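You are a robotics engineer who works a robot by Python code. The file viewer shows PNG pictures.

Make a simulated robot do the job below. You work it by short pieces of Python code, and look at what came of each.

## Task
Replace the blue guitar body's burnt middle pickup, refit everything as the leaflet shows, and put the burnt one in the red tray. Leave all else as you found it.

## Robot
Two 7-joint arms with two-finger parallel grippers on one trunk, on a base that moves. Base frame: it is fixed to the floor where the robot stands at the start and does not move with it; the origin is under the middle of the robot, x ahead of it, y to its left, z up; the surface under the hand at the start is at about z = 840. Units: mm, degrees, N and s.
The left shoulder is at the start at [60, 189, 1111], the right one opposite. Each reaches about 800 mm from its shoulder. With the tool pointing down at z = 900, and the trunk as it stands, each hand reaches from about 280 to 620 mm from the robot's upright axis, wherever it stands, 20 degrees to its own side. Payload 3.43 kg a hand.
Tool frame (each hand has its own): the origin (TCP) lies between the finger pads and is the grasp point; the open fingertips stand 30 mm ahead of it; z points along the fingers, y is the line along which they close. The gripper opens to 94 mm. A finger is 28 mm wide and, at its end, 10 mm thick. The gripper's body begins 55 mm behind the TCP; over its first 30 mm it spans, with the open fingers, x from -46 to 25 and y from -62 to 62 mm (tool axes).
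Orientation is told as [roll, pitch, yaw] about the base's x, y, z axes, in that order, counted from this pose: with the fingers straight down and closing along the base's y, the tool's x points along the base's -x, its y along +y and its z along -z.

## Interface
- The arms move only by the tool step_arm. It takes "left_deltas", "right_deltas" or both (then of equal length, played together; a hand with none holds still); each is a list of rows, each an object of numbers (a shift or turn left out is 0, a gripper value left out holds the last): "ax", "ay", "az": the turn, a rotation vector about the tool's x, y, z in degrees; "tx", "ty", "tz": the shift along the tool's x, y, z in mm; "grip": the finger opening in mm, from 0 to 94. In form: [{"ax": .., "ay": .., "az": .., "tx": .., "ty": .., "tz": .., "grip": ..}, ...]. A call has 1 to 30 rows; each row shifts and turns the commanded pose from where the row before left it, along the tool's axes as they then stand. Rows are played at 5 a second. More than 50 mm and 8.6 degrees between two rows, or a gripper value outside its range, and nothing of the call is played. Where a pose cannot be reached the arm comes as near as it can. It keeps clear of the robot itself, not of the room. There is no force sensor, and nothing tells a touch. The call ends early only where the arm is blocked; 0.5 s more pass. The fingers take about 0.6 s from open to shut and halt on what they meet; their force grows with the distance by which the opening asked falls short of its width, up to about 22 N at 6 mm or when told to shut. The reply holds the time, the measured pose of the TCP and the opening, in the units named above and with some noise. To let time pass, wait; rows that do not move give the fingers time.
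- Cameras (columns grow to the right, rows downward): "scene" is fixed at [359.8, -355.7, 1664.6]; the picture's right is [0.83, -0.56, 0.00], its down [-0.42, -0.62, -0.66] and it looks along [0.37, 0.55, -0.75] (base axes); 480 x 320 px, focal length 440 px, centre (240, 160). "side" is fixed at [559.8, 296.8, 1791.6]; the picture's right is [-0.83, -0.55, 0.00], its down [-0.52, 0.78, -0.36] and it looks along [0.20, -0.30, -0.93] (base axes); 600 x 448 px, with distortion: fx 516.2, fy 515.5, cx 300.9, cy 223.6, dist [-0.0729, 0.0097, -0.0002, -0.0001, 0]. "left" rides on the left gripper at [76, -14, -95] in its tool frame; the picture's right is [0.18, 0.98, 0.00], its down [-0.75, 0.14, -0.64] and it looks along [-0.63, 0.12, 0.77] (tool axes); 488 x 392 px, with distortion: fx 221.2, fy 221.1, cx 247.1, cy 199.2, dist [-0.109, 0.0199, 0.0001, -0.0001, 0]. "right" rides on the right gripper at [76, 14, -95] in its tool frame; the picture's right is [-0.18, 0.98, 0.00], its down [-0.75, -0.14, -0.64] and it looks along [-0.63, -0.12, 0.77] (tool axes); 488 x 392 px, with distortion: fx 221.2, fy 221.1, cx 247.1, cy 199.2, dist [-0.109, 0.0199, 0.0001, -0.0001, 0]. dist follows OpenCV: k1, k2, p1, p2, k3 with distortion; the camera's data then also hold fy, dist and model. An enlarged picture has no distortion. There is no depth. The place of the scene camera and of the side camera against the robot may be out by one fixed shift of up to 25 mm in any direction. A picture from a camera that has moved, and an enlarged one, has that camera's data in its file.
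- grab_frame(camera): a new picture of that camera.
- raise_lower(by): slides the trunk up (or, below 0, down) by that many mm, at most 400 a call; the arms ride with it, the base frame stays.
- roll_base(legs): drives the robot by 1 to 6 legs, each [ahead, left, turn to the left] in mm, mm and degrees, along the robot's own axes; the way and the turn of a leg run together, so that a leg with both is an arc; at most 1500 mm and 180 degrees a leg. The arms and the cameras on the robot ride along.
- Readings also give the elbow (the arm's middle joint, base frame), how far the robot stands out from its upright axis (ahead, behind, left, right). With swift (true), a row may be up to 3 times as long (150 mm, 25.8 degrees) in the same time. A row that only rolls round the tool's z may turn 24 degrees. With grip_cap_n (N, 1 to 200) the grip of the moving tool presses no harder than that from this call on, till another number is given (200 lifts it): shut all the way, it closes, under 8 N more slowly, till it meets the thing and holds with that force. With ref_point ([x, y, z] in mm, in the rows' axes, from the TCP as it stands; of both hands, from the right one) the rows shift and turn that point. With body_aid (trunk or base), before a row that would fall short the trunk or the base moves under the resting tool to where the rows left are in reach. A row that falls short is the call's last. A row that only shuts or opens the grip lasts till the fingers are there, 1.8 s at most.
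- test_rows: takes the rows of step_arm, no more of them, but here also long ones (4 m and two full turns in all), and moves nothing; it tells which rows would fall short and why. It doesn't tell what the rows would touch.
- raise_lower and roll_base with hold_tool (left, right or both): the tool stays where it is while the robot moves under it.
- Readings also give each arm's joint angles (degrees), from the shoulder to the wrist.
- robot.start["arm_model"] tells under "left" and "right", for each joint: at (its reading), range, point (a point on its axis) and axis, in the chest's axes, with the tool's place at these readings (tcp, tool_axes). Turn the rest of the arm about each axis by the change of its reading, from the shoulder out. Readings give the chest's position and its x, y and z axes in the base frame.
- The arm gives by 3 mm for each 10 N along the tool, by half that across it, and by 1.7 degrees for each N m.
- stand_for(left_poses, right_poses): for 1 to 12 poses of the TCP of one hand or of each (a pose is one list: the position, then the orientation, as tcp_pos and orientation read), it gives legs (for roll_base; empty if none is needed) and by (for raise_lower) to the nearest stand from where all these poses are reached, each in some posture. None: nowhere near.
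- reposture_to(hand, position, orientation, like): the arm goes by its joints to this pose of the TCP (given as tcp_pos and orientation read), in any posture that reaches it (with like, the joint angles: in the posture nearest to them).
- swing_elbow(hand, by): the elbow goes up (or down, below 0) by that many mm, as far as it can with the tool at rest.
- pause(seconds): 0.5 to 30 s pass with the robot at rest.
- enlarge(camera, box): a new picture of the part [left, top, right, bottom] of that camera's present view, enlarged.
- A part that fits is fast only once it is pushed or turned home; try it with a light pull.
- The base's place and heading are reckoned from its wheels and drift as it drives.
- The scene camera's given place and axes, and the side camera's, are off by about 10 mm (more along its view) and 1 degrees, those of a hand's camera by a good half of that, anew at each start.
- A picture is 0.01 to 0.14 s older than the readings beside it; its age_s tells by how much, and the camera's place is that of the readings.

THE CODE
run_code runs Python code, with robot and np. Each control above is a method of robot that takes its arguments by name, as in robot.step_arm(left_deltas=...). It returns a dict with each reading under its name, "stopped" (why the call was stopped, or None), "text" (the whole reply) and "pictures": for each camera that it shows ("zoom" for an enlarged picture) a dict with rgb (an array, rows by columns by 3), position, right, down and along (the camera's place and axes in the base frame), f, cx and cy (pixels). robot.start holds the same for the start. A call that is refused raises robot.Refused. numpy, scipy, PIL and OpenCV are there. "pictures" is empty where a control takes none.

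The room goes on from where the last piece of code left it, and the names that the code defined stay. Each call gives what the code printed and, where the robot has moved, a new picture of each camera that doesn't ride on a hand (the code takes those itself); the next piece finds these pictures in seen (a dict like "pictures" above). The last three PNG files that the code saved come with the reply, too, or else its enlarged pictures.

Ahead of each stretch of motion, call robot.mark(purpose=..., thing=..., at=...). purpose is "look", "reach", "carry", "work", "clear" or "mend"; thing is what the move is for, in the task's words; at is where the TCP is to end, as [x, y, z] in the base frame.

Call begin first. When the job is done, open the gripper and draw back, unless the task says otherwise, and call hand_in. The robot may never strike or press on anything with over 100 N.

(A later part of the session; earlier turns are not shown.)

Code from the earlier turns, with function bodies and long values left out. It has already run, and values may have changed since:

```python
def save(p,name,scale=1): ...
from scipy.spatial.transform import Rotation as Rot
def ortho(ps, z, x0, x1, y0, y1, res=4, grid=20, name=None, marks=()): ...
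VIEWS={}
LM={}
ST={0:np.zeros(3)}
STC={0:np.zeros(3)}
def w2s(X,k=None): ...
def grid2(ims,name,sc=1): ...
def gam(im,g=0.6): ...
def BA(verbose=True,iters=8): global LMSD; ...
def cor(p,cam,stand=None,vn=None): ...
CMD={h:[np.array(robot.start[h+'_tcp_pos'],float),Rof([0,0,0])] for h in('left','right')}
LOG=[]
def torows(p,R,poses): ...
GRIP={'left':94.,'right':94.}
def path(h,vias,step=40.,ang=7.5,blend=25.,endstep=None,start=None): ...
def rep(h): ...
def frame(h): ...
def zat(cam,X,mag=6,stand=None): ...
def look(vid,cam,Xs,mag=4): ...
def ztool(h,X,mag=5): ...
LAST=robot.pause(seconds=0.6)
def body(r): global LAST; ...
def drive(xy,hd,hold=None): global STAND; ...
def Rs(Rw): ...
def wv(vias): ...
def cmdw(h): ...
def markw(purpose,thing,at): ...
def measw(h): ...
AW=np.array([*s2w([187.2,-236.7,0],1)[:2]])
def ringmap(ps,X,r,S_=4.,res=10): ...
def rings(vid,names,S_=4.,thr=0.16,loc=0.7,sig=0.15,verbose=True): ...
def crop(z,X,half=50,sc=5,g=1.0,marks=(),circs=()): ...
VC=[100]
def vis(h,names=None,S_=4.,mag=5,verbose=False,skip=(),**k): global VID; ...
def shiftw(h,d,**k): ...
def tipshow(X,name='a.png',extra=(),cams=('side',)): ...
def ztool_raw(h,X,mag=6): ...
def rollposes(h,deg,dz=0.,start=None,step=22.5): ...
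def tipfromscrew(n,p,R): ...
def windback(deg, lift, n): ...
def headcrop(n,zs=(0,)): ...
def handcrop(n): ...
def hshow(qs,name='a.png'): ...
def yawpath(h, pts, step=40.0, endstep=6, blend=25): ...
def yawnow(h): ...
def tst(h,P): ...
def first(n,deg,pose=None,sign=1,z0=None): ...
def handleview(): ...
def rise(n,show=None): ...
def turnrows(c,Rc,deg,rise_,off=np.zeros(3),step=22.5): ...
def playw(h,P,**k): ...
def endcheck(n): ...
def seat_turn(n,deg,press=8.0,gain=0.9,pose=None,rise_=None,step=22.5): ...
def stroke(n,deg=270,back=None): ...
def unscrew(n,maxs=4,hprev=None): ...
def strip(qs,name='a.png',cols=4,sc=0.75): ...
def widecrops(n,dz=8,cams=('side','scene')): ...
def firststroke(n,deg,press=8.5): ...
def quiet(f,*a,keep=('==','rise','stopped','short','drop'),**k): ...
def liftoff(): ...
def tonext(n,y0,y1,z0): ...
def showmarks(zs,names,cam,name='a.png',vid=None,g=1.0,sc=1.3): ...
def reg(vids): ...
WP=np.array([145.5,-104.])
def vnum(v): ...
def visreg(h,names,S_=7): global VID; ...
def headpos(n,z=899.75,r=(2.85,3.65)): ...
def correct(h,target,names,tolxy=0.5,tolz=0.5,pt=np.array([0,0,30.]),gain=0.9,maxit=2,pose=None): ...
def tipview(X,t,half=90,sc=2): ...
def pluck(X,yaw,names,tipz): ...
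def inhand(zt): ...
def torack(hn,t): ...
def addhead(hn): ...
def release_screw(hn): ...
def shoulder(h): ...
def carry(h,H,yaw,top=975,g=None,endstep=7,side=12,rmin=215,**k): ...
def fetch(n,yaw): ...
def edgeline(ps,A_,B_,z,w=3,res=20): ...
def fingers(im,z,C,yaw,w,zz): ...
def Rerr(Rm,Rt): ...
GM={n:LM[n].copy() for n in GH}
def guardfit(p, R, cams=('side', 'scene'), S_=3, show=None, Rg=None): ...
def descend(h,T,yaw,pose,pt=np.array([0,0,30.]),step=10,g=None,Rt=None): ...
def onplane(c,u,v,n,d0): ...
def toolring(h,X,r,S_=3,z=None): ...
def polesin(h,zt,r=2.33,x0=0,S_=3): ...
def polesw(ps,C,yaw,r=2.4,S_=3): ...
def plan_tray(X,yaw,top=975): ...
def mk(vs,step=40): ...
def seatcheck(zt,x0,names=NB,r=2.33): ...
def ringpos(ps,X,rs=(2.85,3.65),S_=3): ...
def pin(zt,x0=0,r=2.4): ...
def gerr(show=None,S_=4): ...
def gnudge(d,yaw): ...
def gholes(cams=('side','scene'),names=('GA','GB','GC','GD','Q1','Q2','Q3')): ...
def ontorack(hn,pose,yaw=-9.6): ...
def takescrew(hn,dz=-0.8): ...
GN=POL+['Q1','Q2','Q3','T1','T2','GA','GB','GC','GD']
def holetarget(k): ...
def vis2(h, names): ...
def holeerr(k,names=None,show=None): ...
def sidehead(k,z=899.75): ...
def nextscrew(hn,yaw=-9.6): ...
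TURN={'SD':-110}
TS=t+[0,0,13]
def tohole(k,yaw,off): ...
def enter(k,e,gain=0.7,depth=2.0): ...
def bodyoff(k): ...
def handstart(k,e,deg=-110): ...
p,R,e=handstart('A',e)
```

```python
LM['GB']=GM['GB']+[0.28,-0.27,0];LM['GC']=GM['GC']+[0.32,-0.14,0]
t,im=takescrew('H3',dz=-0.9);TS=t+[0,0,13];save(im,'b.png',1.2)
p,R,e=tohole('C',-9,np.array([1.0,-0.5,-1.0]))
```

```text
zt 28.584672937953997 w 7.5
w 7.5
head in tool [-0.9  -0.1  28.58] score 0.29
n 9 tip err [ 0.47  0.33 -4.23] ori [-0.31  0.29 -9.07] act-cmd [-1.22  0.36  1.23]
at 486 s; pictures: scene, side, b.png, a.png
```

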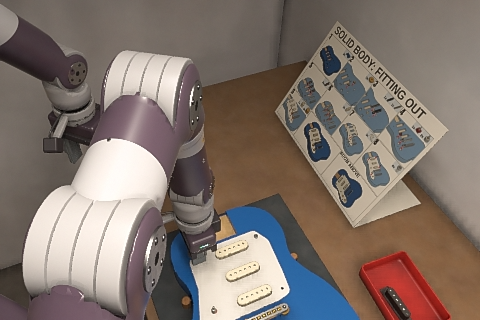

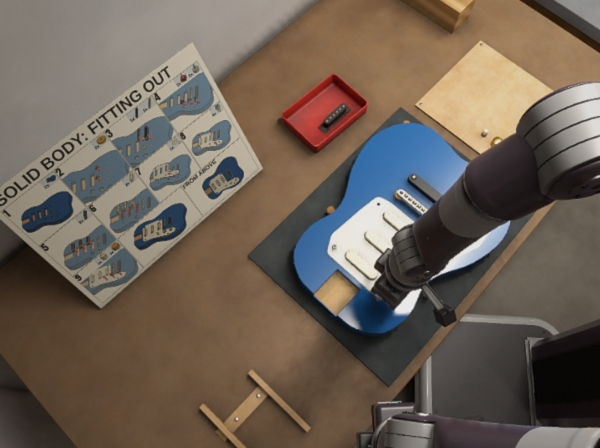

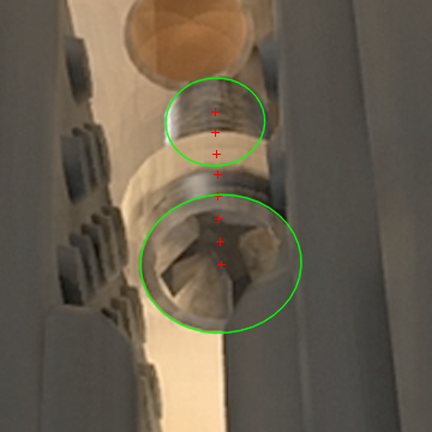

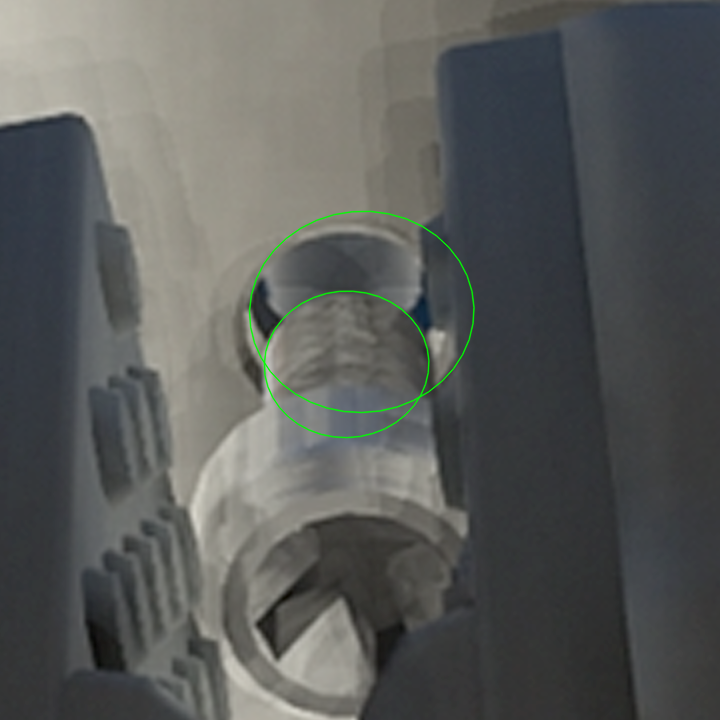

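```python
p,R,e=enter('C',np.array([0.9,0.05,e[2]]),gain=0.9,depth=2.3)
```

```text
n 9 tip err [-0.33  0.18  1.15] ori [-0.18  0.32 -9.14] act-cmd [-1.22  0.37  2.38]
head in tool [-1.   -0.2  28.58] score 0.30
at 486 s; pictures: scene, side, a.png
```

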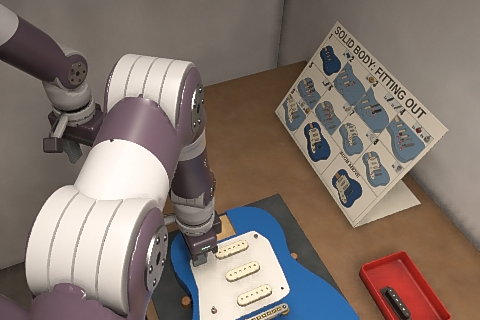

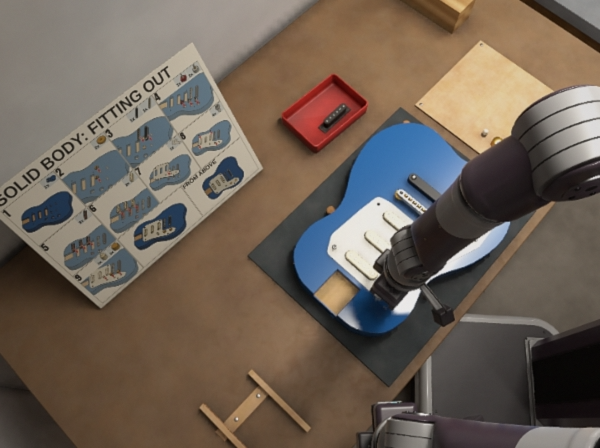

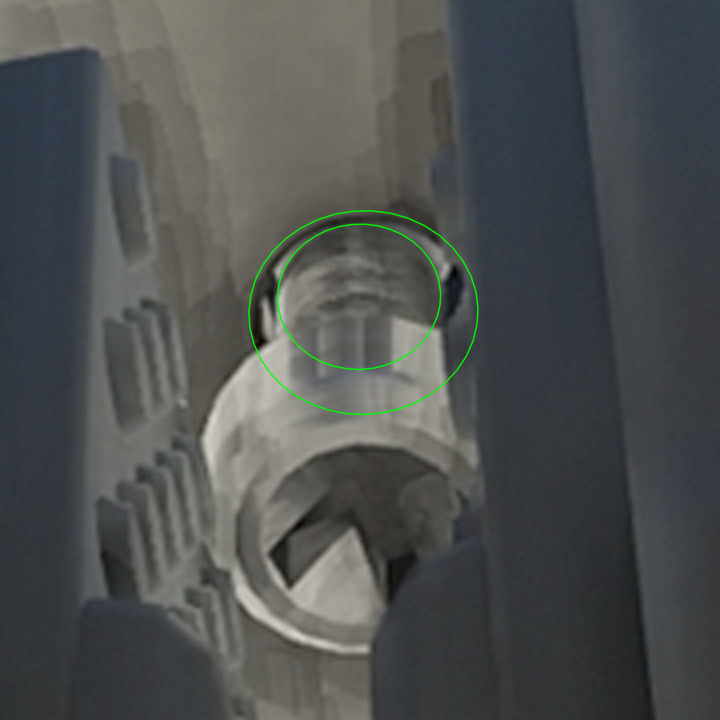

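```python
def turnabout(c,Rc,deg,t,step=22):
    k=int(np.ceil(abs(deg)/step-1e-6));t=np.r_[t[:2],0];out=[]
    for i in range(1,k+1):
        Ri=Rc@Rot.from_euler('z',-deg*i/k,degrees=True).as_matrix();out.append((c+Rc@t-Ri@t+[0,0,0.8*deg/360*i/k],Ri))
    return out
def handstart(k,e,deg=-108):
    markw('work','pickguard screw',holetarget(k)+[0,0,35.3])
    eb=e+bodyoff(k);pc,Rc=cmdw('right');c=pc+[eb[0]*.8,eb[1]*.8,-(4.6-e[2])-1.8]
    playw('right',[(np.r_[c[:2],pc[2]-0.8],Rc),((np.r_[c[:2],pc[2]]+c)/2,Rc),(c,Rc)],quiet=True)
    p,R,e=holeerr(k,show='a.png');t2,_=inhand(TS[2]-13)
    if e[2]<3.9 or abs(t2[0]-TS[0])>0.45: print('not down');return p,R,e
    P=turnabout(c,Rc,deg,TS)
    if not quiet(tst,'right',[(w2s(a),Rs(b),None) for a,b in P],keep=()): print('turn out of reach');return p,R,e
    playw('right',P,quiet=True,swift=True);TURN['S'+k]=deg
    p1,R1,e=holeerr(k);t2,im=inhand(TS[2]-13)
    pc,Rc=cmdw('right');playw('right',[(pc+[0,0,2.2],Rc),(pc+[0,0,4.4],Rc)],quiet=True)
    p,R,e=holeerr(k,show='a.png');t2,im=inhand(TS[2]-13);print('rose %.2f'%(p[2]-p1[2]),LAST['right_gripper_width']);return p,R,e
# the rows turn 22 degrees with a tiny shift, so they need the long-row allowance in the test as well
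def tst(h,P,**k):
    out=robot.test_rows(**{h+'_deltas':torows(*CMD[h],P[:30])})['text'];print(len(P),out[:300]);return 'every row' in out
p,R,e=handstart('C',np.array([-0.1,0.1,e[2]]))
```

```text
n 8 tip err [ 0.37 -0.23  4.96] ori [-0.17  0.17 -9.12] act-cmd [-1.74  0.67  3.82]
head in tool [-1.   -0.1  28.58] score 0.29
n 14 tip err [0.43 0.53 5.78] ori [  -0.21   -0.41 -116.78] act-cmd [-1.68  0.01  3.23]
head in tool [-0.9  -0.1  28.58] score 0.34
n 14 tip err [0.44 0.55 5.77] ori [  -0.32   -0.48 -116.81] act-cmd [-1.59 -0.   -1.17]
head in tool [-0.9  -0.2  28.58] score 0.34
rose 0.01 7.4
at 489 s; pictures: scene, side, a.png
```

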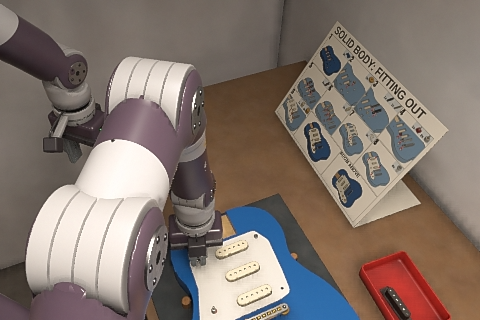

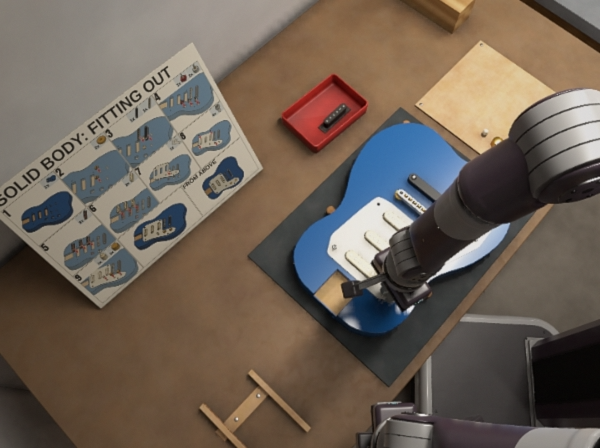

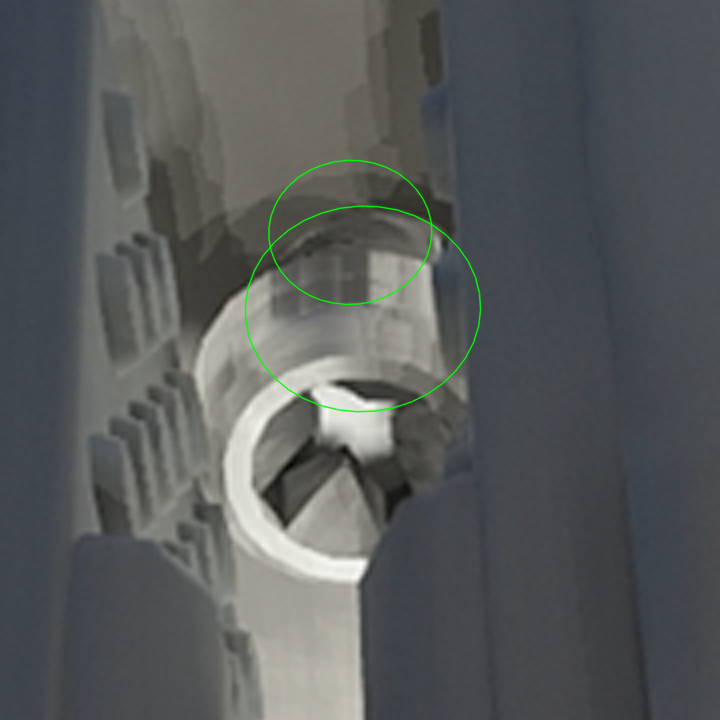

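```python
GN.remove('GC')
p,R,h=nextscrew('H4');save(ztool('right',[0,0,28],5),'b.png',1.0)
gholes(('side',))
```

```text
['NL1', 'NL2', 'H1', 'H2', 'H3'] [ 0.11 -0.13 46.8 ]
['NL1', 'NL2', 'RH4', 'H1', 'H2', 'H3'] head in tool [-1.2   0.3  27.37] act-cmd [-2.    0.13  4.17]
side GA [ 0.87 -2.22] 0.40 | side GB [ 0.36 -0.03] 0.43 | side GC [-0.48 -2.14] 0.29 | side GD [0.6 2.5] 0.00 | side Q1 [ 0.38 -0.15] 0.25 | side Q2 [0.19 0.03] 0.27 | side Q3 [ 0.44 -0.04] 0.39 |
at 496 s; pictures: scene, side, b.png, a.png
```

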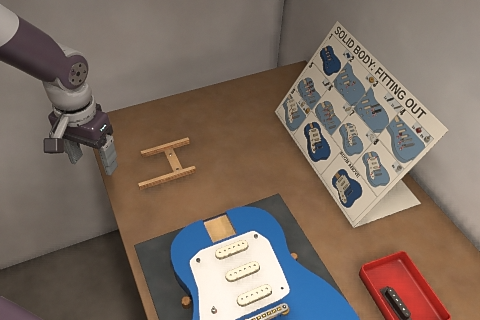

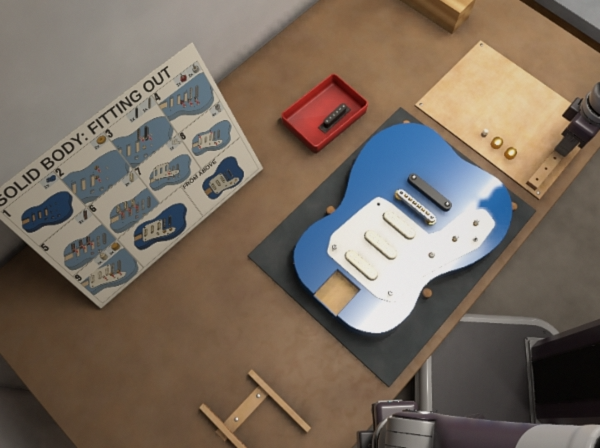

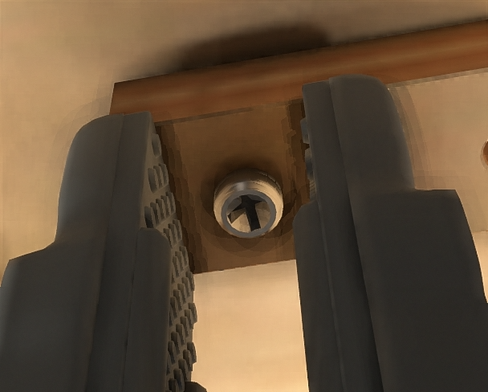

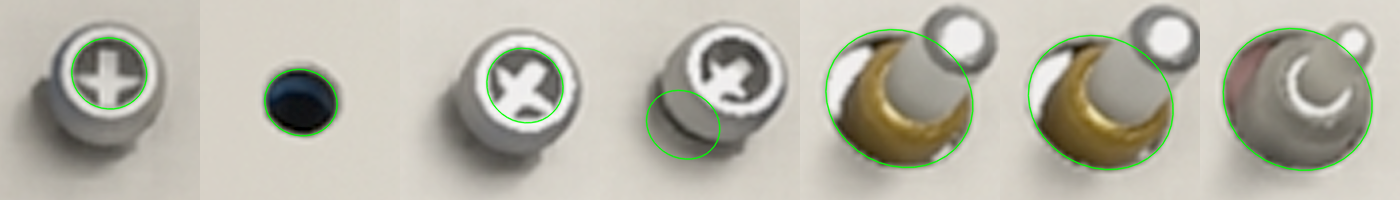

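```python
LM['GB']=GM['GB']+[0.24,-0.12,0]
t,im=takescrew('H4',dz=0.0);TS=t+[0,0,13];save(im,'b.png',1.2)
p,R,e=tohole('B',-9,np.array([1.0,-0.3,-1.0]))
```

```text
zt 27.45602306354067 w 8.0
w 8.0
head in tool [-1.4  -0.2  27.46] score 0.29
n 15 tip err [-0.51 -0.01 -4.68] ori [-0.03  0.18 -8.9 ] act-cmd [-0.36  0.31  1.68]
at 501 s; pictures: scene, side, b.png, a.png
```

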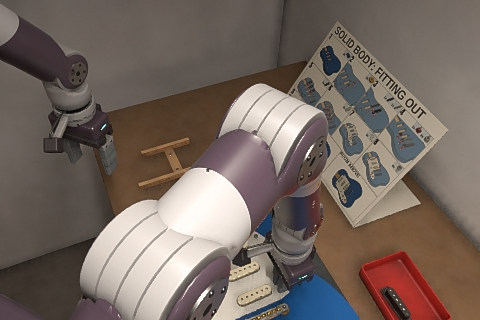

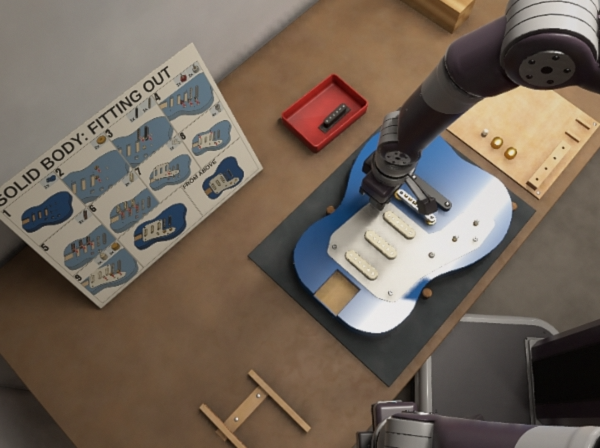

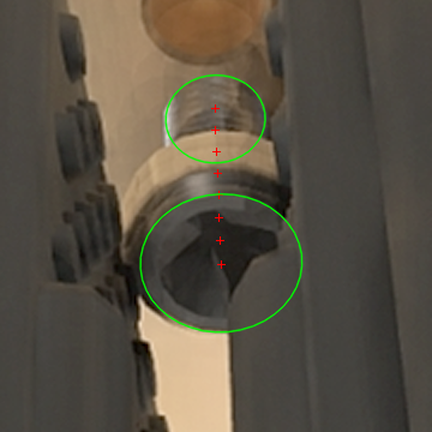

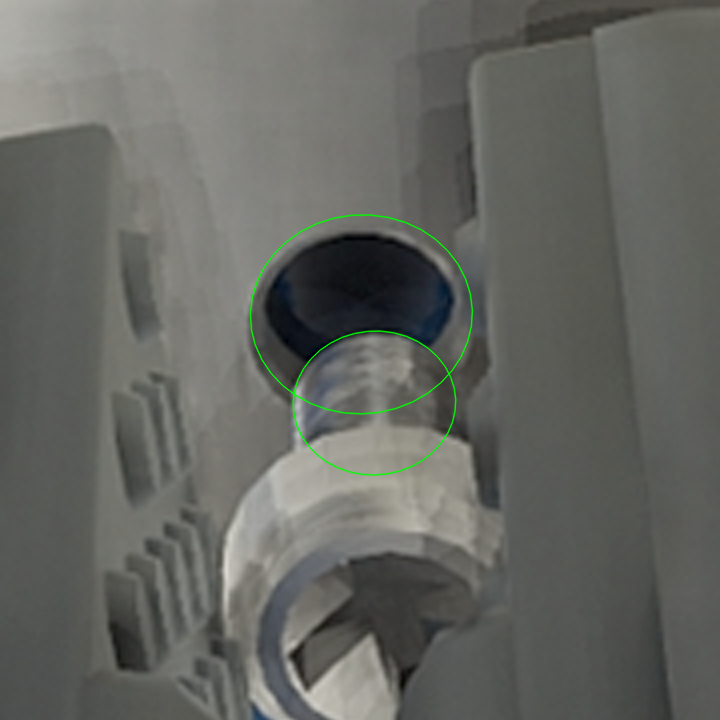

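```python
p,R,e=enter('B',np.array([-0.25,-0.05,e[2]]),gain=0.8,depth=2.0)
```

```text
n 15 tip err [ 0.51 -0.22  2.52] ori [-0.05  0.33 -8.91] act-cmd [-1.07  0.56  1.17]
head in tool [-1.5  -0.2  27.46] score 0.24
at 502 s; pictures: scene, side, a.png
```

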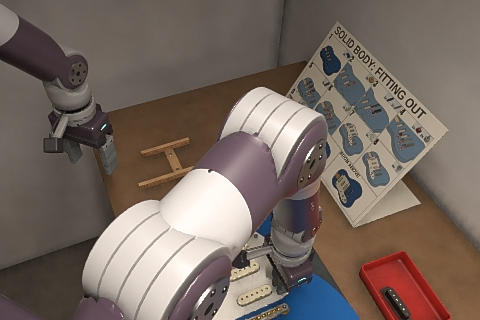

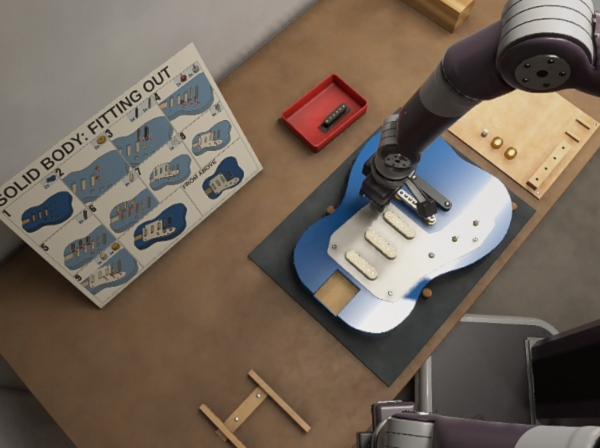

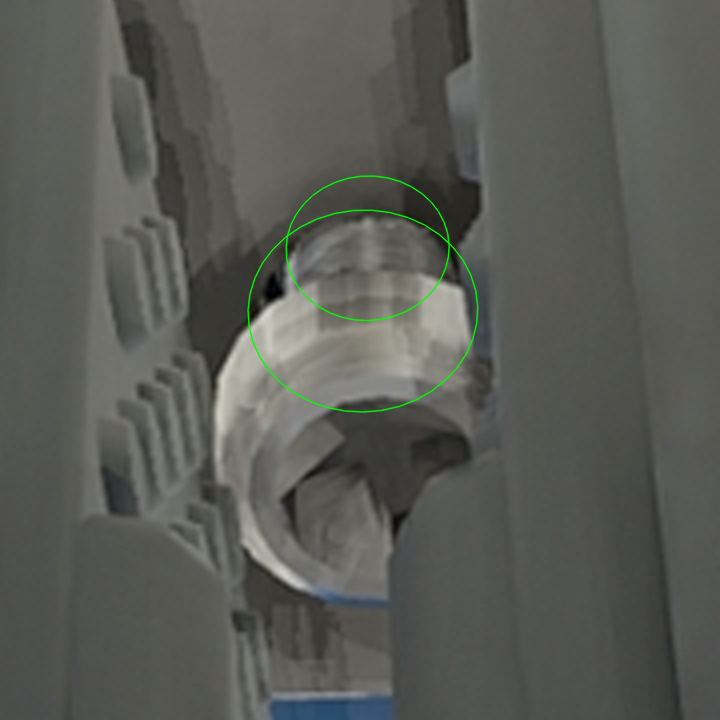

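```python
p,R,e=handstart('B',e)
print(TURN)
for l in LOG[:45]: print(l.get('t'),l.get('right_tcp_pos'),l.get('right_orientation'),l.get('right_gripper_width'),l.get('robot x, y, heading'),l.get('chest position')[2],l.get('right_joint angles'))
```

```text
n 15 tip err [-0.06  0.18  5.22] ori [-0.1   0.31 -8.94] act-cmd [-0.85  0.23  2.35]
head in tool [-1.5  -0.2  27.46] score 0.25
n 20 tip err [0.23 0.22 5.65] ori [  -0.39   -0.4  -116.89] act-cmd [-0.99  0.28  2.14]
head in tool [-1.5  -0.2  27.46] score 0.41
n 20 tip err [0.23 0.2  5.58] ori [  -0.54   -0.3  -116.67] act-cmd [-0.94  0.2  -2.19]
head in tool [-1.5  -0.2  27.46] score 0.43
rose 0.07 8.0
{'SD': -110, 'SA': -110, 'SC': -108, 'SB': -108}
2.5 [481.0, -175.2, 954.9] [0.1, 0.1, -19.8] 40.4 [0.7, 0.4, -0.1] 1110.8 [-1.7, 29.0, 15.3, 93.7, 0.4, 42.1, 21.3]
3.6 [487.6, -173.3, 928.2] [0.1, 0.2, -19.8] 33.4 [0.7, 0.4, -0.1] 1110.6 [-2.0, 32.6, 16.6, 92.0, 0.4, 39.0, 21.5]
4.2 [487.3, -173.3, 928.5] [-0.1, -0.2, -19.9] 21.6 [0.7, 0.4, -0.1] 1110.6 [-2.2, 32.3, 16.7, 92.2, -0.3, 38.5, 22.3]
5.8 [484.9, -174.5, 960.0] [0.0, -0.2, -20.0] 21.5 [0.7, 0.4, -0.1] 1110.6 [-1.9, 28.9, 15.0, 92.9, -0.1, 42.9, 21.8]
8.3 [491.1, -378.7, 890.2] [-0.2, 0.0, -10.2] 21.5 [0.7, 0.4, -0.1] 1110.9 [23.7, 44.1, 15.1, 79.4, -0.3, 41.3, -13.3]
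9.3 [490.7, -379.4, 878.1] [-0.3, 0.1, -10.4] 21.5 [0.7, 0.4, -0.1] 1110.9 [23.8, 45.3, 15.7, 79.1, -0.3, 39.8, -13.3]
9.9 [492.0, -378.9, 877.6] [-0.2, 0.2, -9.7] 36.5 [0.7, 0.4, -0.1] 1110.9 [23.8, 45.3, 15.7, 79.0, -0.3, 40.0, -13.8]
13.0 [504.7, -123.1, 953.5] [0.0, 0.0, 24.8] 36.5 [0.7, 0.4, -0.1] 1110.3 [-8.3, 33.3, 15.2, 85.7, 0.1, 45.7, -16.6]
14.8 [504.2, -122.8, 929.5] [0.1, 0.1, 24.8] 33.6 [0.7, 0.4, -0.1] 1110.3 [-8.3, 35.2, 16.8, 85.6, 0.1, 42.3, -16.6]
15.4 [503.8, -122.9, 929.5] [0.1, 0.1, 24.8] 21.3 [0.7, 0.4, -0.1] 1110.3 [-8.3, 35.1, 16.8, 85.7, 0.1, 42.3, -16.6]
16.7 [503.7, -124.7, 959.8] [0.1, 0.1, 24.8] 21.3 [0.7, 0.4, -0.1] 1110.3 [-8.2, 32.3, 15.1, 85.9, 0.1, 46.5, -16.7]
19.4 [523.6, -385.3, 956.6] [0.2, 0.0, 18.3] 21.3 [0.7, 0.4, -0.1] 1110.8 [23.1, 44.0, 10.4, 70.4, 0.3, 55.2, -41.5]
20.9 [525.5, -385.9, 877.2] [0.3, 0.1, 18.3] 21.3 [0.7, 0.4, -0.1] 1110.8 [23.1, 51.3, 13.8, 68.3, 0.3, 46.6, -41.5]
21.4 [523.6, -384.4, 878.7] [0.3, 0.1, 18.3] 36.6 [0.7, 0.4, -0.1] 1110.8 [23.1, 51.2, 13.9, 68.5, 0.3, 46.5, -41.5]
24.7 [524.5, -74.5, 958.2] [-0.2, 0.1, -9.9] 26.6 [0.7, 0.4, -0.1] 1111.6 [-14.0, 37.8, 14.3, 76.5, -0.1, 51.2, 24.1]
26.2 [524.3, -71.5, 932.9] [-0.2, 0.2, -9.9] 22.8 [0.7, 0.4, -0.1] 1111.6 [-14.3, 39.9, 15.7, 76.3, -0.1, 48.1, 24.4]
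26.8 [524.7, -72.0, 933.2] [-0.2, 0.2, -9.9] 11.6 [0.7, 0.4, -0.1] 1111.6 [-14.2, 40.0, 15.6, 76.1, -0.1, 48.3, 24.3]
28.1 [523.6, -71.0, 957.7] [-0.3, 0.2, -9.9] 11.6 [0.7, 0.4, -0.1] 1111.6 [-14.3, 37.8, 14.4, 76.4, -0.1, 51.4, 24.4]
30.9 [557.2, -391.2, 880.2] [-0.3, 0.0, -9.9] 11.6 [0.7, 0.4, -0.1] 1110.8 [22.2, 58.4, 10.8, 57.1, -0.1, 53.5, -12.2]
32.2 [557.5, -391.2, 877.5] [-0.2, 0.1, -9.9] 23.2 [0.7, 0.4, -0.1] 1111.4 [22.1, 58.4, 11.0, 57.2, -0.2, 53.3, -12.0]
36.0 [557.1, -390.2, 1155.6] [-0.2, 0.2, -9.9] 23.2 [0.7, 0.4, -0.1] 1390.2 [22.1, 60.3, 6.5, 60.6, -0.1, 52.5, -12.0]
38.7 [862.7, -311.6, 1156.5] [-0.1, 0.2, 18.9] 23.2 [187.2, -236.7, 28.7] 1390.7 [22.1, 60.1, 6.5, 60.8, -0.1, 52.5, -12.0]
41.3 [756.7, -638.3, 1138.6] [-0.3, -0.1, -9.0] 58.6 [187.1, -236.7, 28.7] 1389.6 [60.7, 53.1, 12.9, 70.5, -0.4, 43.2, -22.6]
43.0 [777.3, -659.9, 1077.8] [0.1, 0.2, -9.6] 45.7 [187.1, -236.7, 28.7] 1389.6 [61.5, 68.4, 9.6, 56.4, 0.2, 45.7, -23.3]
44.8 [779.5, -660.2, 997.6] [0.6, 1.4, -9.5] 40.1 [187.1, -236.7, 28.7] 1389.6 [61.5, 85.2, 5.8, 42.6, 0.1, 48.0, -23.2]
45.4 [780.0, -659.8, 997.8] [0.5, 1.2, -9.6] 27.1 [187.1, -236.7, 28.7] 1389.6 [61.5, 84.6, 6.3, 43.2, 0.1, 47.1, -23.1]
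47.7 [781.4, -662.2, 1096.5] [-0.1, -0.2, -9.6] 27.1 [187.1, -236.7, 28.7] 1389.6 [61.5, 66.1, 9.5, 56.6, 0.1, 47.5, -23.2]
49.4 [677.2, -531.1, 1094.8] [0.2, 0.0, -9.6] 27.1 [81.3, -103.3, 29.0] 1390.3 [61.6, 66.3, 9.4, 56.5, 0.2, 47.7, -23.3]
53.1 [471.0, -149.3, 1071.2] [0.4, 0.3, -100.2] 27.2 [81.3, -103.2, 29.0] 1389.4 [8.8, 22.1, 52.0, 105.5, 25.0, 0.0, 95.2]
54.0 [473.6, -151.2, 1050.7] [0.1, 0.0, -100.1] 27.2 [81.3, -103.2, 29.0] 1389.4 [9.1, 23.4, 57.5, 98.9, 25.0, 0.0, 94.8]
54.9 [473.6, -148.1, 1046.1] [0.2, 0.1, -100.1] 27.2 [81.3, -103.2, 29.0] 1389.2 [9.0, 24.1, 58.1, 97.6, 25.2, 0.0, 94.8]
56.2 [473.1, -148.1, 1046.0] [-0.1, -0.5, -10.4] 27.2 [81.3, -103.2, 29.0] 1389.3 [8.8, 30.8, 48.0, 104.7, 2.8, -3.9, 27.6]
57.9 [472.0, -148.7, 1047.1] [0.0, 0.1, 124.5] 27.2 [81.3, -103.2, 29.0] 1392.5 [8.8, 32.3, 46.2, 105.7, -0.8, -4.4, -103.7]
58.4 [474.0, -149.6, 1046.5] [0.1, 0.1, 124.6] 27.2 [81.3, -103.2, 29.0] 1392.7 [9.0, 32.6, 46.0, 105.3, -0.1, -4.0, -104.8]
59.8 [475.6, -149.3, 1046.5] [-0.1, 0.1, -170.3] 27.2 [81.3, -103.2, 29.0] 1392.5 [9.3, 33.1, 45.3, 105.6, -1.2, -4.0, -169.0]
63.2 [471.8, -149.0, 1051.3] [0.3, 0.1, -80.0] 27.1 [81.3, -103.2, 29.0] 1392.4 [8.7, 32.1, 44.0, 108.2, -0.1, -4.8, 100.1]
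66.6 [472.8, -149.6, 1046.7] [-0.1, 0.2, -170.5] 27.2 [81.3, -103.2, 29.0] 1394.6 [9.2, 34.9, 43.1, 107.3, -1.0, -5.6, -168.9]
70.0 [473.2, -151.2, 1053.6] [0.1, 0.1, -80.2] 27.1 [81.3, -103.2, 29.0] 1395.0 [9.1, 30.2, 47.7, 105.4, -1.3, -3.5, 101.2]
73.4 [473.4, -149.8, 1046.6] [0.1, 0.3, -170.5] 27.2 [81.3, -103.2, 29.0] 1395.6 [9.1, 24.2, 60.0, 95.5, -40.3, 0.0, -129.5]
76.7 [472.4, -149.8, 1054.3] [0.1, 0.1, -79.9] 27.1 [81.3, -103.2, 29.0] 1395.3 [9.1, 23.7, 58.0, 98.1, 85.1, 0.1, 14.6]
80.2 [473.4, -149.5, 1048.1] [0.1, -0.1, -170.4] 27.2 [81.3, -103.2, 29.0] 1395.4 [9.0, 24.9, 58.6, 96.4, -56.3, 0.1, -113.6]
83.4 [473.1, -149.5, 1055.5] [0.1, 0.1, -80.5] 27.1 [81.3, -103.2, 29.0] 1396.1 [9.0, 23.8, 57.8, 98.2, 71.5, -0.1, 28.8]
86.8 [472.3, -149.7, 1047.2] [0.2, 0.5, -170.7] 27.1 [81.3, -103.2, 29.0] 1396.7 [8.6, 23.2, 61.4, 94.8, -66.0, 0.3, -103.3]
87.9 [472.2, -148.8, 1067.8] [-0.1, 0.3, -170.6] 27.1 [81.3, -103.2, 29.0] 1397.1 [8.9, 22.9, 54.4, 102.4, -66.3, 0.0, -103.3]
92.0 [662.5, -117.3, 1056.4] [0.0, 0.1, -105.3] 27.1 [81.3, -103.2, 29.0] 1396.9 [13.2, 68.3, -4.1, 90.8, 0.2, 24.9, 120.7]
at 505 s; pictures: scene, side, a.png
```

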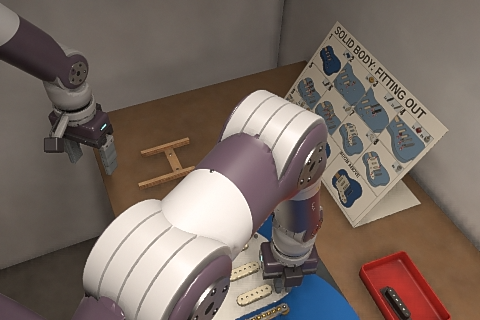

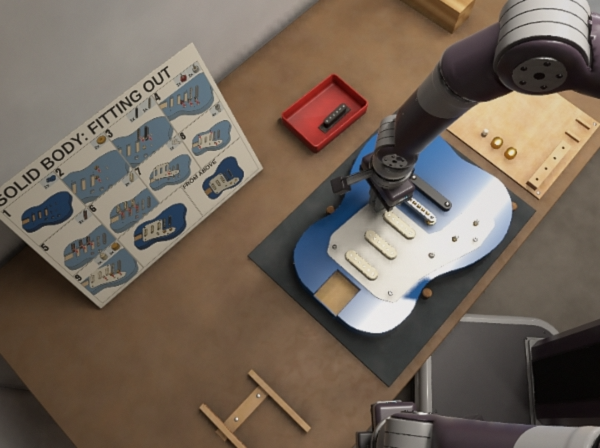

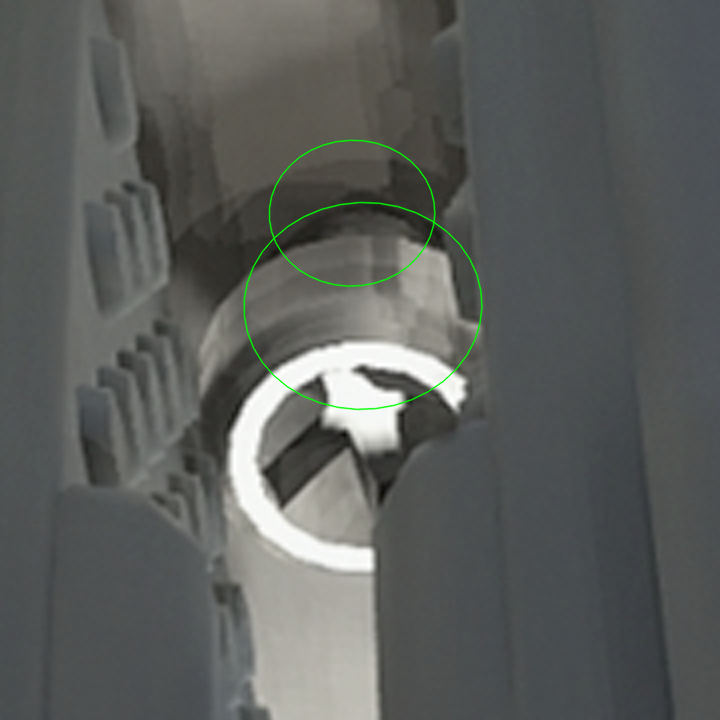

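```python
for n in('HY','HR','YT','BK1','BK2','BK3','BK4'): print(n,LM[n],n in LMSD)
print([(k,v['stand'],v['cam']) for k,v in VIEWS.items() if v['stand'] in (1,3)])
print(ST,STC)
for l in LOG:
    if 275<l.get('t',0)<312: print(l.get('t'),l.get('right_tcp_pos'),l.get('right_orientation'),l.get('right_gripper_width'),l.get('robot x, y, heading'),l.get('chest position')[2],l.get('right_joint angles'))
ims=[v['full'] for k,v in VIEWS.items() if v['stand'] in (1,3) and 'full' in v]
grid2(ims[:6],'a.png',1.2)
```

```text
HY [ 787.52 -647.81  908.9 ] True
HR [ 871.81 -660.76  908.81] True
YT [ 790.89 -651.28 1033.09] True
BK1 [ 741.21 -605.29  908.79] True
BK2 [ 730.61 -674.3   908.82] True
BK3 [ 741.03 -605.43  839.32] True
BK4 [ 730.6  -674.32  839.31] True
[('r12', 1, 'right'), ('r13', 1, 'right'), ('r14', 1, 'right'), ('r15', 1, 'right'), ('r16', 1, 'right'), ('r200', 3, 'right')]
{0: array([0., 0., 0.]), 1: array([ 1.27, -0.61,  1.12]), 2: array([-3.47, -2.44,  1.27]), 3: array([ 1.74, -2.64,  1.22]), 4: array([-2.11, -1.86,  1.42])} {0: array([0., 0., 0.]), 1: array([ 187.2, -236.7,    0. ]), 2: array([  81.3, -103.3,    0. ]), 3: array([ 190.7, -234.3,    0. ]), 4: array([ 146.4, -103.1,    0. ])}
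277.2 [474.2, -148.9, 1033.7] [0.1, 0.4, -176.7] 26.8 [81.3, -103.2, 29.0] 1414.8 [8.8, 26.7, 68.2, 84.8, -116.4, 0.2, -47.2]
283.2 [669.6, -526.8, 1082.5] [0.3, -0.1, -10.0] 26.9 [81.3, -103.2, 29.0] 1420.9 [61.9, 85.7, -19.1, 70.4, 0.5, 42.9, -23.5]
285.4 [775.3, -662.4, 1084.1] [0.2, -0.1, -10.1] 26.9 [190.7, -234.3, 28.7] 1419.6 [61.8, 85.2, -19.0, 71.0, 0.4, 42.7, -23.3]
287.2 [776.6, -660.0, 1051.1] [0.2, -0.1, -10.1] 26.9 [190.6, -234.2, 28.7] 1419.2 [61.6, 90.4, -17.9, 65.3, 0.4, 42.1, -23.2]
288.7 [777.3, -658.5, 981.9] [0.2, -0.2, -10.1] 26.9 [190.7, -234.2, 28.7] 1419.2 [61.5, 102.9, -16.3, 49.6, 0.5, 43.5, -23.1]
289.3 [775.8, -657.0, 981.1] [0.2, -0.2, -9.6] 46.1 [190.6, -234.2, 28.7] 1419.2 [61.4, 103.1, -16.3, 49.3, 0.5, 43.7, -23.5]
293.3 [701.8, -247.4, 1117.7] [0.0, 0.0, -10.0] 19.7 [190.6, -234.2, 28.7] 1419.8 [10.0, 56.1, -1.9, 109.8, -0.1, 15.9, 28.7]
295.2 [657.4, -115.0, 1117.2] [0.0, -0.2, -10.1] 19.7 [146.4, -103.1, 28.5] 1420.1 [10.0, 55.9, -1.8, 110.0, 0.0, 15.5, 28.7]
297.6 [656.7, -115.4, 967.5] [0.1, -0.3, -10.1] 19.7 [146.5, -103.3, 28.5] 1269.8 [10.0, 55.7, -1.5, 109.9, 0.0, 15.5, 28.7]
299.7 [662.0, -115.9, 926.6] [0.0, -0.2, -10.1] 19.7 [146.5, -103.3, 28.5] 1269.8 [10.3, 62.1, 0.0, 104.8, 0.1, 12.7, 28.3]
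300.2 [661.4, -116.3, 923.0] [0.0, -0.2, -10.1] 19.7 [146.5, -103.3, 28.5] 1269.8 [10.3, 62.5, 0.1, 104.5, 0.1, 12.5, 28.3]
300.8 [662.0, -116.7, 924.1] [0.0, -0.1, -10.1] 8.3 [146.5, -103.3, 28.5] 1269.8 [10.4, 62.5, 0.1, 104.5, 0.1, 12.6, 28.2]
302.0 [661.2, -116.6, 946.1] [0.0, -0.2, -10.1] 8.3 [146.5, -103.3, 28.5] 1269.8 [10.4, 58.6, -0.2, 106.9, 0.1, 14.4, 28.2]
305.5 [397.1, -455.9, 898.2] [0.1, 0.1, -10.6] 8.3 [146.5, -103.3, 28.5] 1266.0 [91.8, 52.4, 21.8, 122.9, -0.4, -17.2, -52.2]
306.1 [395.7, -456.7, 896.9] [0.1, 0.0, -10.6] 8.3 [146.5, -103.3, 28.5] 1266.0 [92.2, 52.7, 22.0, 122.8, -0.5, -17.5, -52.6]
307.0 [395.7, -455.1, 890.4] [0.1, 0.1, -10.6] 8.3 [146.5, -103.3, 28.5] 1266.0 [92.0, 53.8, 22.2, 121.8, -0.4, -17.8, -52.5]
307.6 [395.3, -454.9, 890.4] [0.1, 0.1, -10.5] 19.1 [146.5, -103.3, 28.5] 1266.0 [92.0, 54.0, 22.2, 121.6, -0.3, -17.8, -52.5]
at 505 s; pictures: a.png
```

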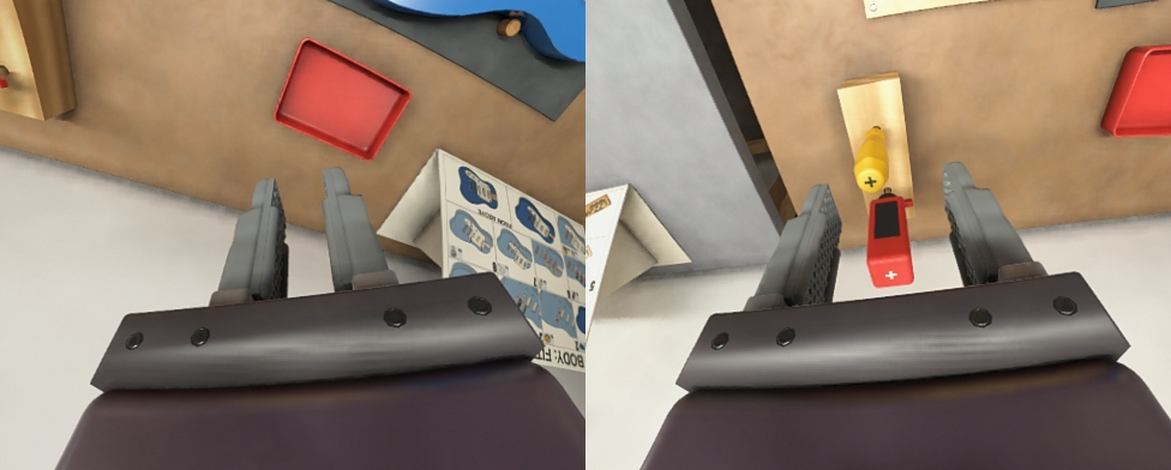

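```python
def play2(PR,PL,**kw):
    global LAST
    n=max(len(PR),len(PL));PR=PR+[PR[-1]]*(n-len(PR));PL=PL+[PL[-1]]*(n-len(PL))
    a=dict(right_deltas=torows(*CMD['right'],PR),left_deltas=torows(*CMD['left'],PL))
    out=robot.test_rows(**a)['text'];print(out[:300])
    if 'every row' not in out: raise RuntimeError('reach')
    r=robot.step_arm(**a,**kw);LAST=r;LOG.append({k:v for k,v in r.items() if k!='pictures'})
    for h,P in(('right',PR),('left',PL)):
        CMD[h]=[P[-1][0].copy(),P[-1][1].copy()]
        for q in P:
            if q[2] is not None: GRIP[h]=q[2]
        rep(h)
    if r['stopped'] or 'short' in r['text']: print(r['text']);raise RuntimeError('stopped')
pc,Rc=cmdw('right');markw('clear','pickguard screw',pc+[0,0,30])
playw('right',[(pc+[0,0,-1.5],Rc,16)],quiet=True)
dA=np.r_[np.array(AW[:2])-np.array(WP[:2]),0];print(dA)
HA=np.array([775.,-642,1100])-dA-[0,0,120];markw('reach','hand screwdriver',HA)
pc=cmdw('right')[0];y0=yawnow('right')
PR=path('right',wv([(pc+[0,0,22],y0,16),(pc+[3,-18,48],y0+4,18),(HA,-8.6,46)]),blend=25,endstep=14,ang=8.3)
PLp=path('left',wv([(np.array([420.,270,1060])-dA,45,70)]),step=14,endstep=8)
play2(PR,PLp)
gholes(('side',),('Q1','Q2','Q3'))
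hshow([sidehead(k,899.5) for k in 'ABCD'],'b.png')
```

```text
[  43.05 -132.47    0.  ]
every row is in reach
t 510.4 right pos [ 723.9 -522.3  982.1] err [ 0.05 -0.18  2.1 ] ori [-0.1, 0.0, -10.2] cmd [  0.     0.   -10.02] w 45.9 q [61.5, 64.0, 7.7, 63.9, -0.1, 44.3, -22.6]
t 510.4 left pos [ 389.6  397.3 1061. ] err [-1.97 -1.1   1.  ] ori [0.0, 0.3, 43.7] cmd [ 0.    0.   43.58] w 69.6 q [18.8, 23.1, 41.0, 77.1, 0.1, 39.0, -3.9]
side Q1 [0.31 0.03] 0.26 | side Q2 [0.2  0.16] 0.28 | side Q3 [0.37 0.13] 0.40 |
at 510 s; pictures: scene, side, a.png, b.png
```

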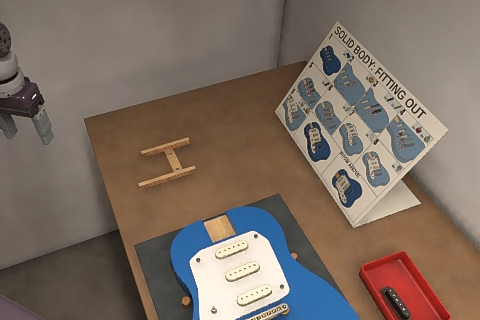

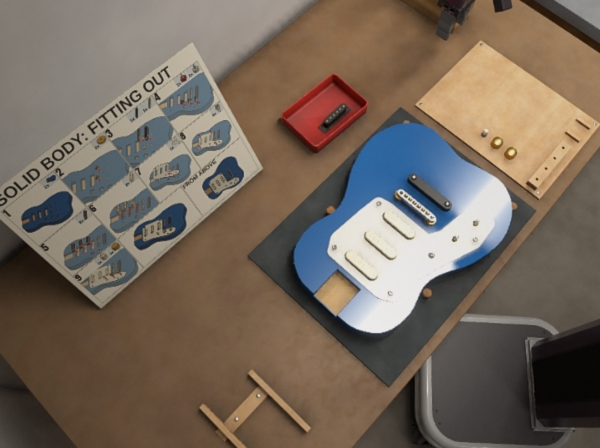

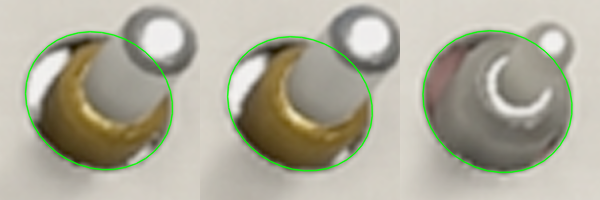

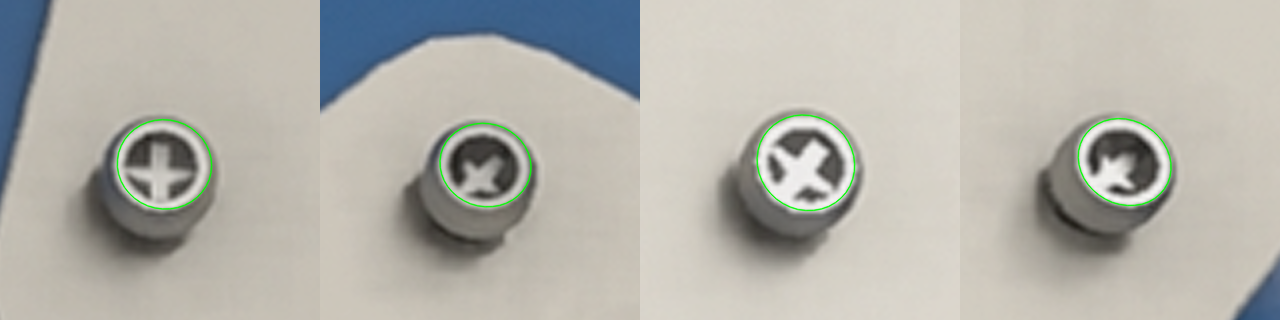

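```python
def crossang(n,ztop,z=None,show=False):
    X=np.r_[LM[n][:2],ztop];z=z or cor(zat('side',X,6),'side');d,s=ringpos([z],X,S_=2.5);Xc=X+np.r_[d,0]
    best=None;ims=[]
    for dep in(1.6,2.0,2.4,2.8):
        im=ortho([z],ztop-dep,Xc[0]-5,Xc[0]+5,Xc[1]-5,Xc[1]+5,20,grid=0)[:200,:200].astype(float).mean(2)
        xs=5-(np.arange(200)+.5)/20;gx,gy=np.meshgrid(xs,xs,indexing='ij')
        o=z['position'];sh=(Xc[:2]-o[:2])*dep/(o[2]-ztop)
        ok=np.hypot(gx-sh[0],gy-sh[1])<2.55
        for a in np.arange(0,90,1.5):
            c,s_=np.cos(np.radians(a)),np.sin(np.radians(a));u=np.abs(gx*c+gy*s_);v=np.abs(-gx*s_+gy*c)
            t=1/(1+np.exp((np.minimum(u,v)-0.62)/0.12));cc=np.corrcoef(t[ok],im[ok])[0,1]
            if best is None or cc>best[0]: best=(cc,a,dep)
    print('cross',n,'%.1f (%.2f, depth %.1f)'%(best[1],best[0],best[2]));return best[1],Xc
CR={}
for k in 'ABCD':
    CR['S'+k],_=crossang('S'+k,899.5);rise('S'+k)
ims=[gam(ortho([cor(zat('side',LM['S'+k],6),'side')],897.3,LM['S'+k][0]-6,LM['S'+k][0]+6,LM['S'+k][1]-6,LM['S'+k][1]+6,25,grid=0)[:299,:299],1) for k in 'ABCD'];save(np.hstack(ims),'a.png')
markw('reach','hand screwdriver',[787.5,-647.8,981.5])
def trunk(by):
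    quiet(body,robot.raise_lower(by=by),keep=('stopped','chest pos'))
    for h in CMD: CMD[h][0][2]+=by
trunk(120)
quiet(drive,w2s([AW[0],AW[1],0])[:2],LAST['robot x, y, heading'][2],keep=('t ','leg','stopped','robot x'))
save(frame('right'),'c.png',1.5)
```

```text
Traceback (most recent call last):
  File "code180", line 16, in <module>
    CR['S'+k],_=crossang('S'+k,899.5);rise('S'+k)
                ~~~~~~~~^^^^^^^^^^^^^
  File "code180", line 11, in crossang
    t=1/(1+np.exp((np.minimum(u,v)-0.62)/0.12));cc=np.corrcoef(t[ok],im[ok])[0,1]
                                                                     ~~^^^^
IndexError: boolean index did not match indexed array along axis 1; size of axis is 199 but size of corresponding boolean axis is 200
at 510 s; pictures: 3291_zoom.png
```

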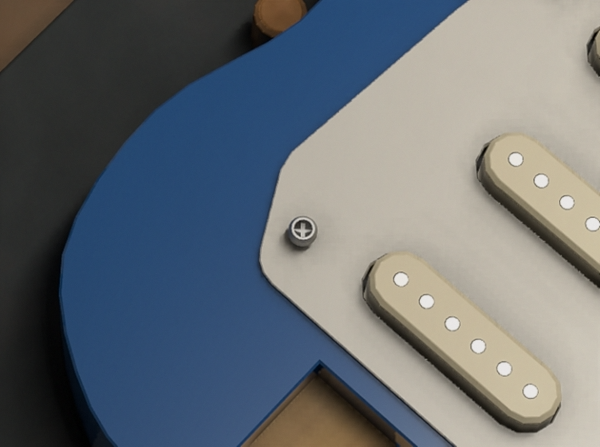

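```python
def crossang(n,ztop,z=None):
    X=np.r_[LM[n][:2],ztop];z=z or cor(zat('side',X,6),'side');d,s=ringpos([z],X,S_=2.5);Xc=X+np.r_[d,0]
    best=None
    for dep in(1.6,2.0,2.4,2.8):
        im=ortho([z],ztop-dep,Xc[0]-5.1,Xc[0]+5,Xc[1]-5.1,Xc[1]+5,20,grid=0)[:200,:200].astype(float).mean(2)
        xs=5-(np.arange(200)+.5)/20;gx,gy=np.meshgrid(xs,xs,indexing='ij')
        o=z['position'];sh=(Xc[:2]-o[:2])*dep/(o[2]-ztop)
        ok=np.hypot(gx-sh[0],gy-sh[1])<2.55
        for a in np.arange(0,90,1.5):
            c,s_=np.cos(np.radians(a)),np.sin(np.radians(a));u=np.abs(gx*c+gy*s_);v=np.abs(-gx*s_+gy*c)
            t=1/(1+np.exp((np.minimum(u,v)-0.62)/0.12));cc=np.corrcoef(t[ok],im[ok])[0,1]
            if best is None or cc>best[0]: best=(cc,a,dep)
    print('cross',n,'%.1f (%.2f, depth %.1f)'%(best[1],best[0],best[2]));return best[1],Xc
CR={}
for k in 'ABCD':
    CR['S'+k],_=crossang('S'+k,899.5);rise('S'+k)
ims=[gam(ortho([cor(zat('side',LM['S'+k],6),'side')],897.3,LM['S'+k][0]-6,LM['S'+k][0]+6,LM['S'+k][1]-6,LM['S'+k][1]+6,25,grid=0)[:299,:299],1) for k in 'ABCD'];save(np.hstack(ims),'a.png')
```

```text
cross SA 31.5 (0.83, depth 2.0)
rise SA 3.50 lat 0.11 score 0.91
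cross SB 73.5 (0.67, depth 2.0)
rise SB 3.50 lat 0.05 score 0.92
cross SC 85.5 (0.86, depth 2.0)
rise SC 3.07 lat -0.11 score 0.77
cross SD 67.5 (0.61, depth 2.0)
rise SD 3.59 lat -0.00 score 0.88
at 510 s; pictures: a.png
```

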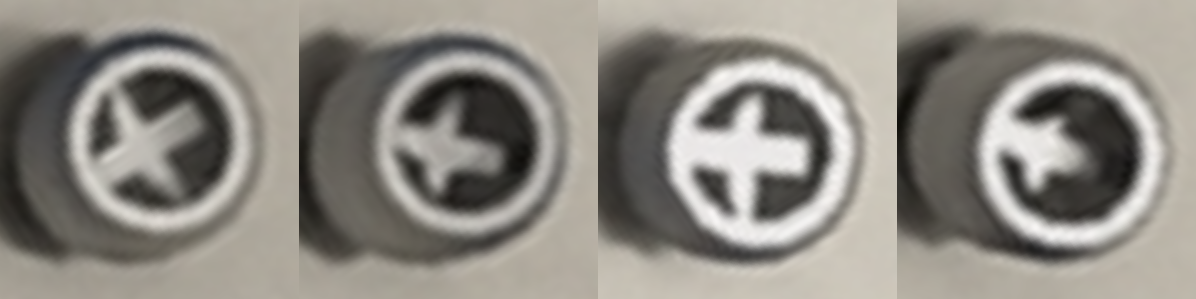

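```python
markw('reach','hand screwdriver',[787.5,-647.8,981.5])
def trunk(by):
    quiet(body,robot.raise_lower(by=by),keep=('stopped','chest pos'))
    for h in CMD: CMD[h][0][2]+=by
trunk(120)
quiet(drive,w2s([AW[0],AW[1],0])[:2],LAST['robot x, y, heading'][2],keep=('t ','leg','stopped','robot x'))
save(frame('right'),'c.png',1.5)
VC[0]+=1;vid='r%d'%(VC[0]+200);zs=look(vid,'right',['BK1','BK2','BK3','BK4','HY'],mag=4)
showmarks(zs,['BK1','BK2','BK3','BK4','HY','YT','HR'],'right',name='a.png',sc=1.5);print(vid,len(zs),measw('right')[0])
```

```text
chest position: [145.5, -102.4, 1391.1]
leg [-27.2, -135.8, 0.0]
robot x, y, heading: [184.9, -239.8, 28.3]
t 514.4 left pos [ 430.1  265.2 1180.8] err [-1.62  4.16  0.8 ] ori [0.0, 0.3, 43.7] cmd [ 0.    0.   43.38] w 69.6 q [18.9, 22.8, 41.7, 76.5, 0.1, 39.2, -4.0]
t 514.4 right pos [ 764.  -656.4 1101.4] err [3.22 4.23 1.4 ] ori [-0.1, 0.0, -10.2] cmd [  0.     0.   -10.22] w 45.9 q [61.4, 65.0, 5.2, 65.9, -0.1, 43.8, -22.5]
r603 3 [ 775.39 -641.81 1101.62]
at 514 s; pictures: scene, side, c.png, a.png
```

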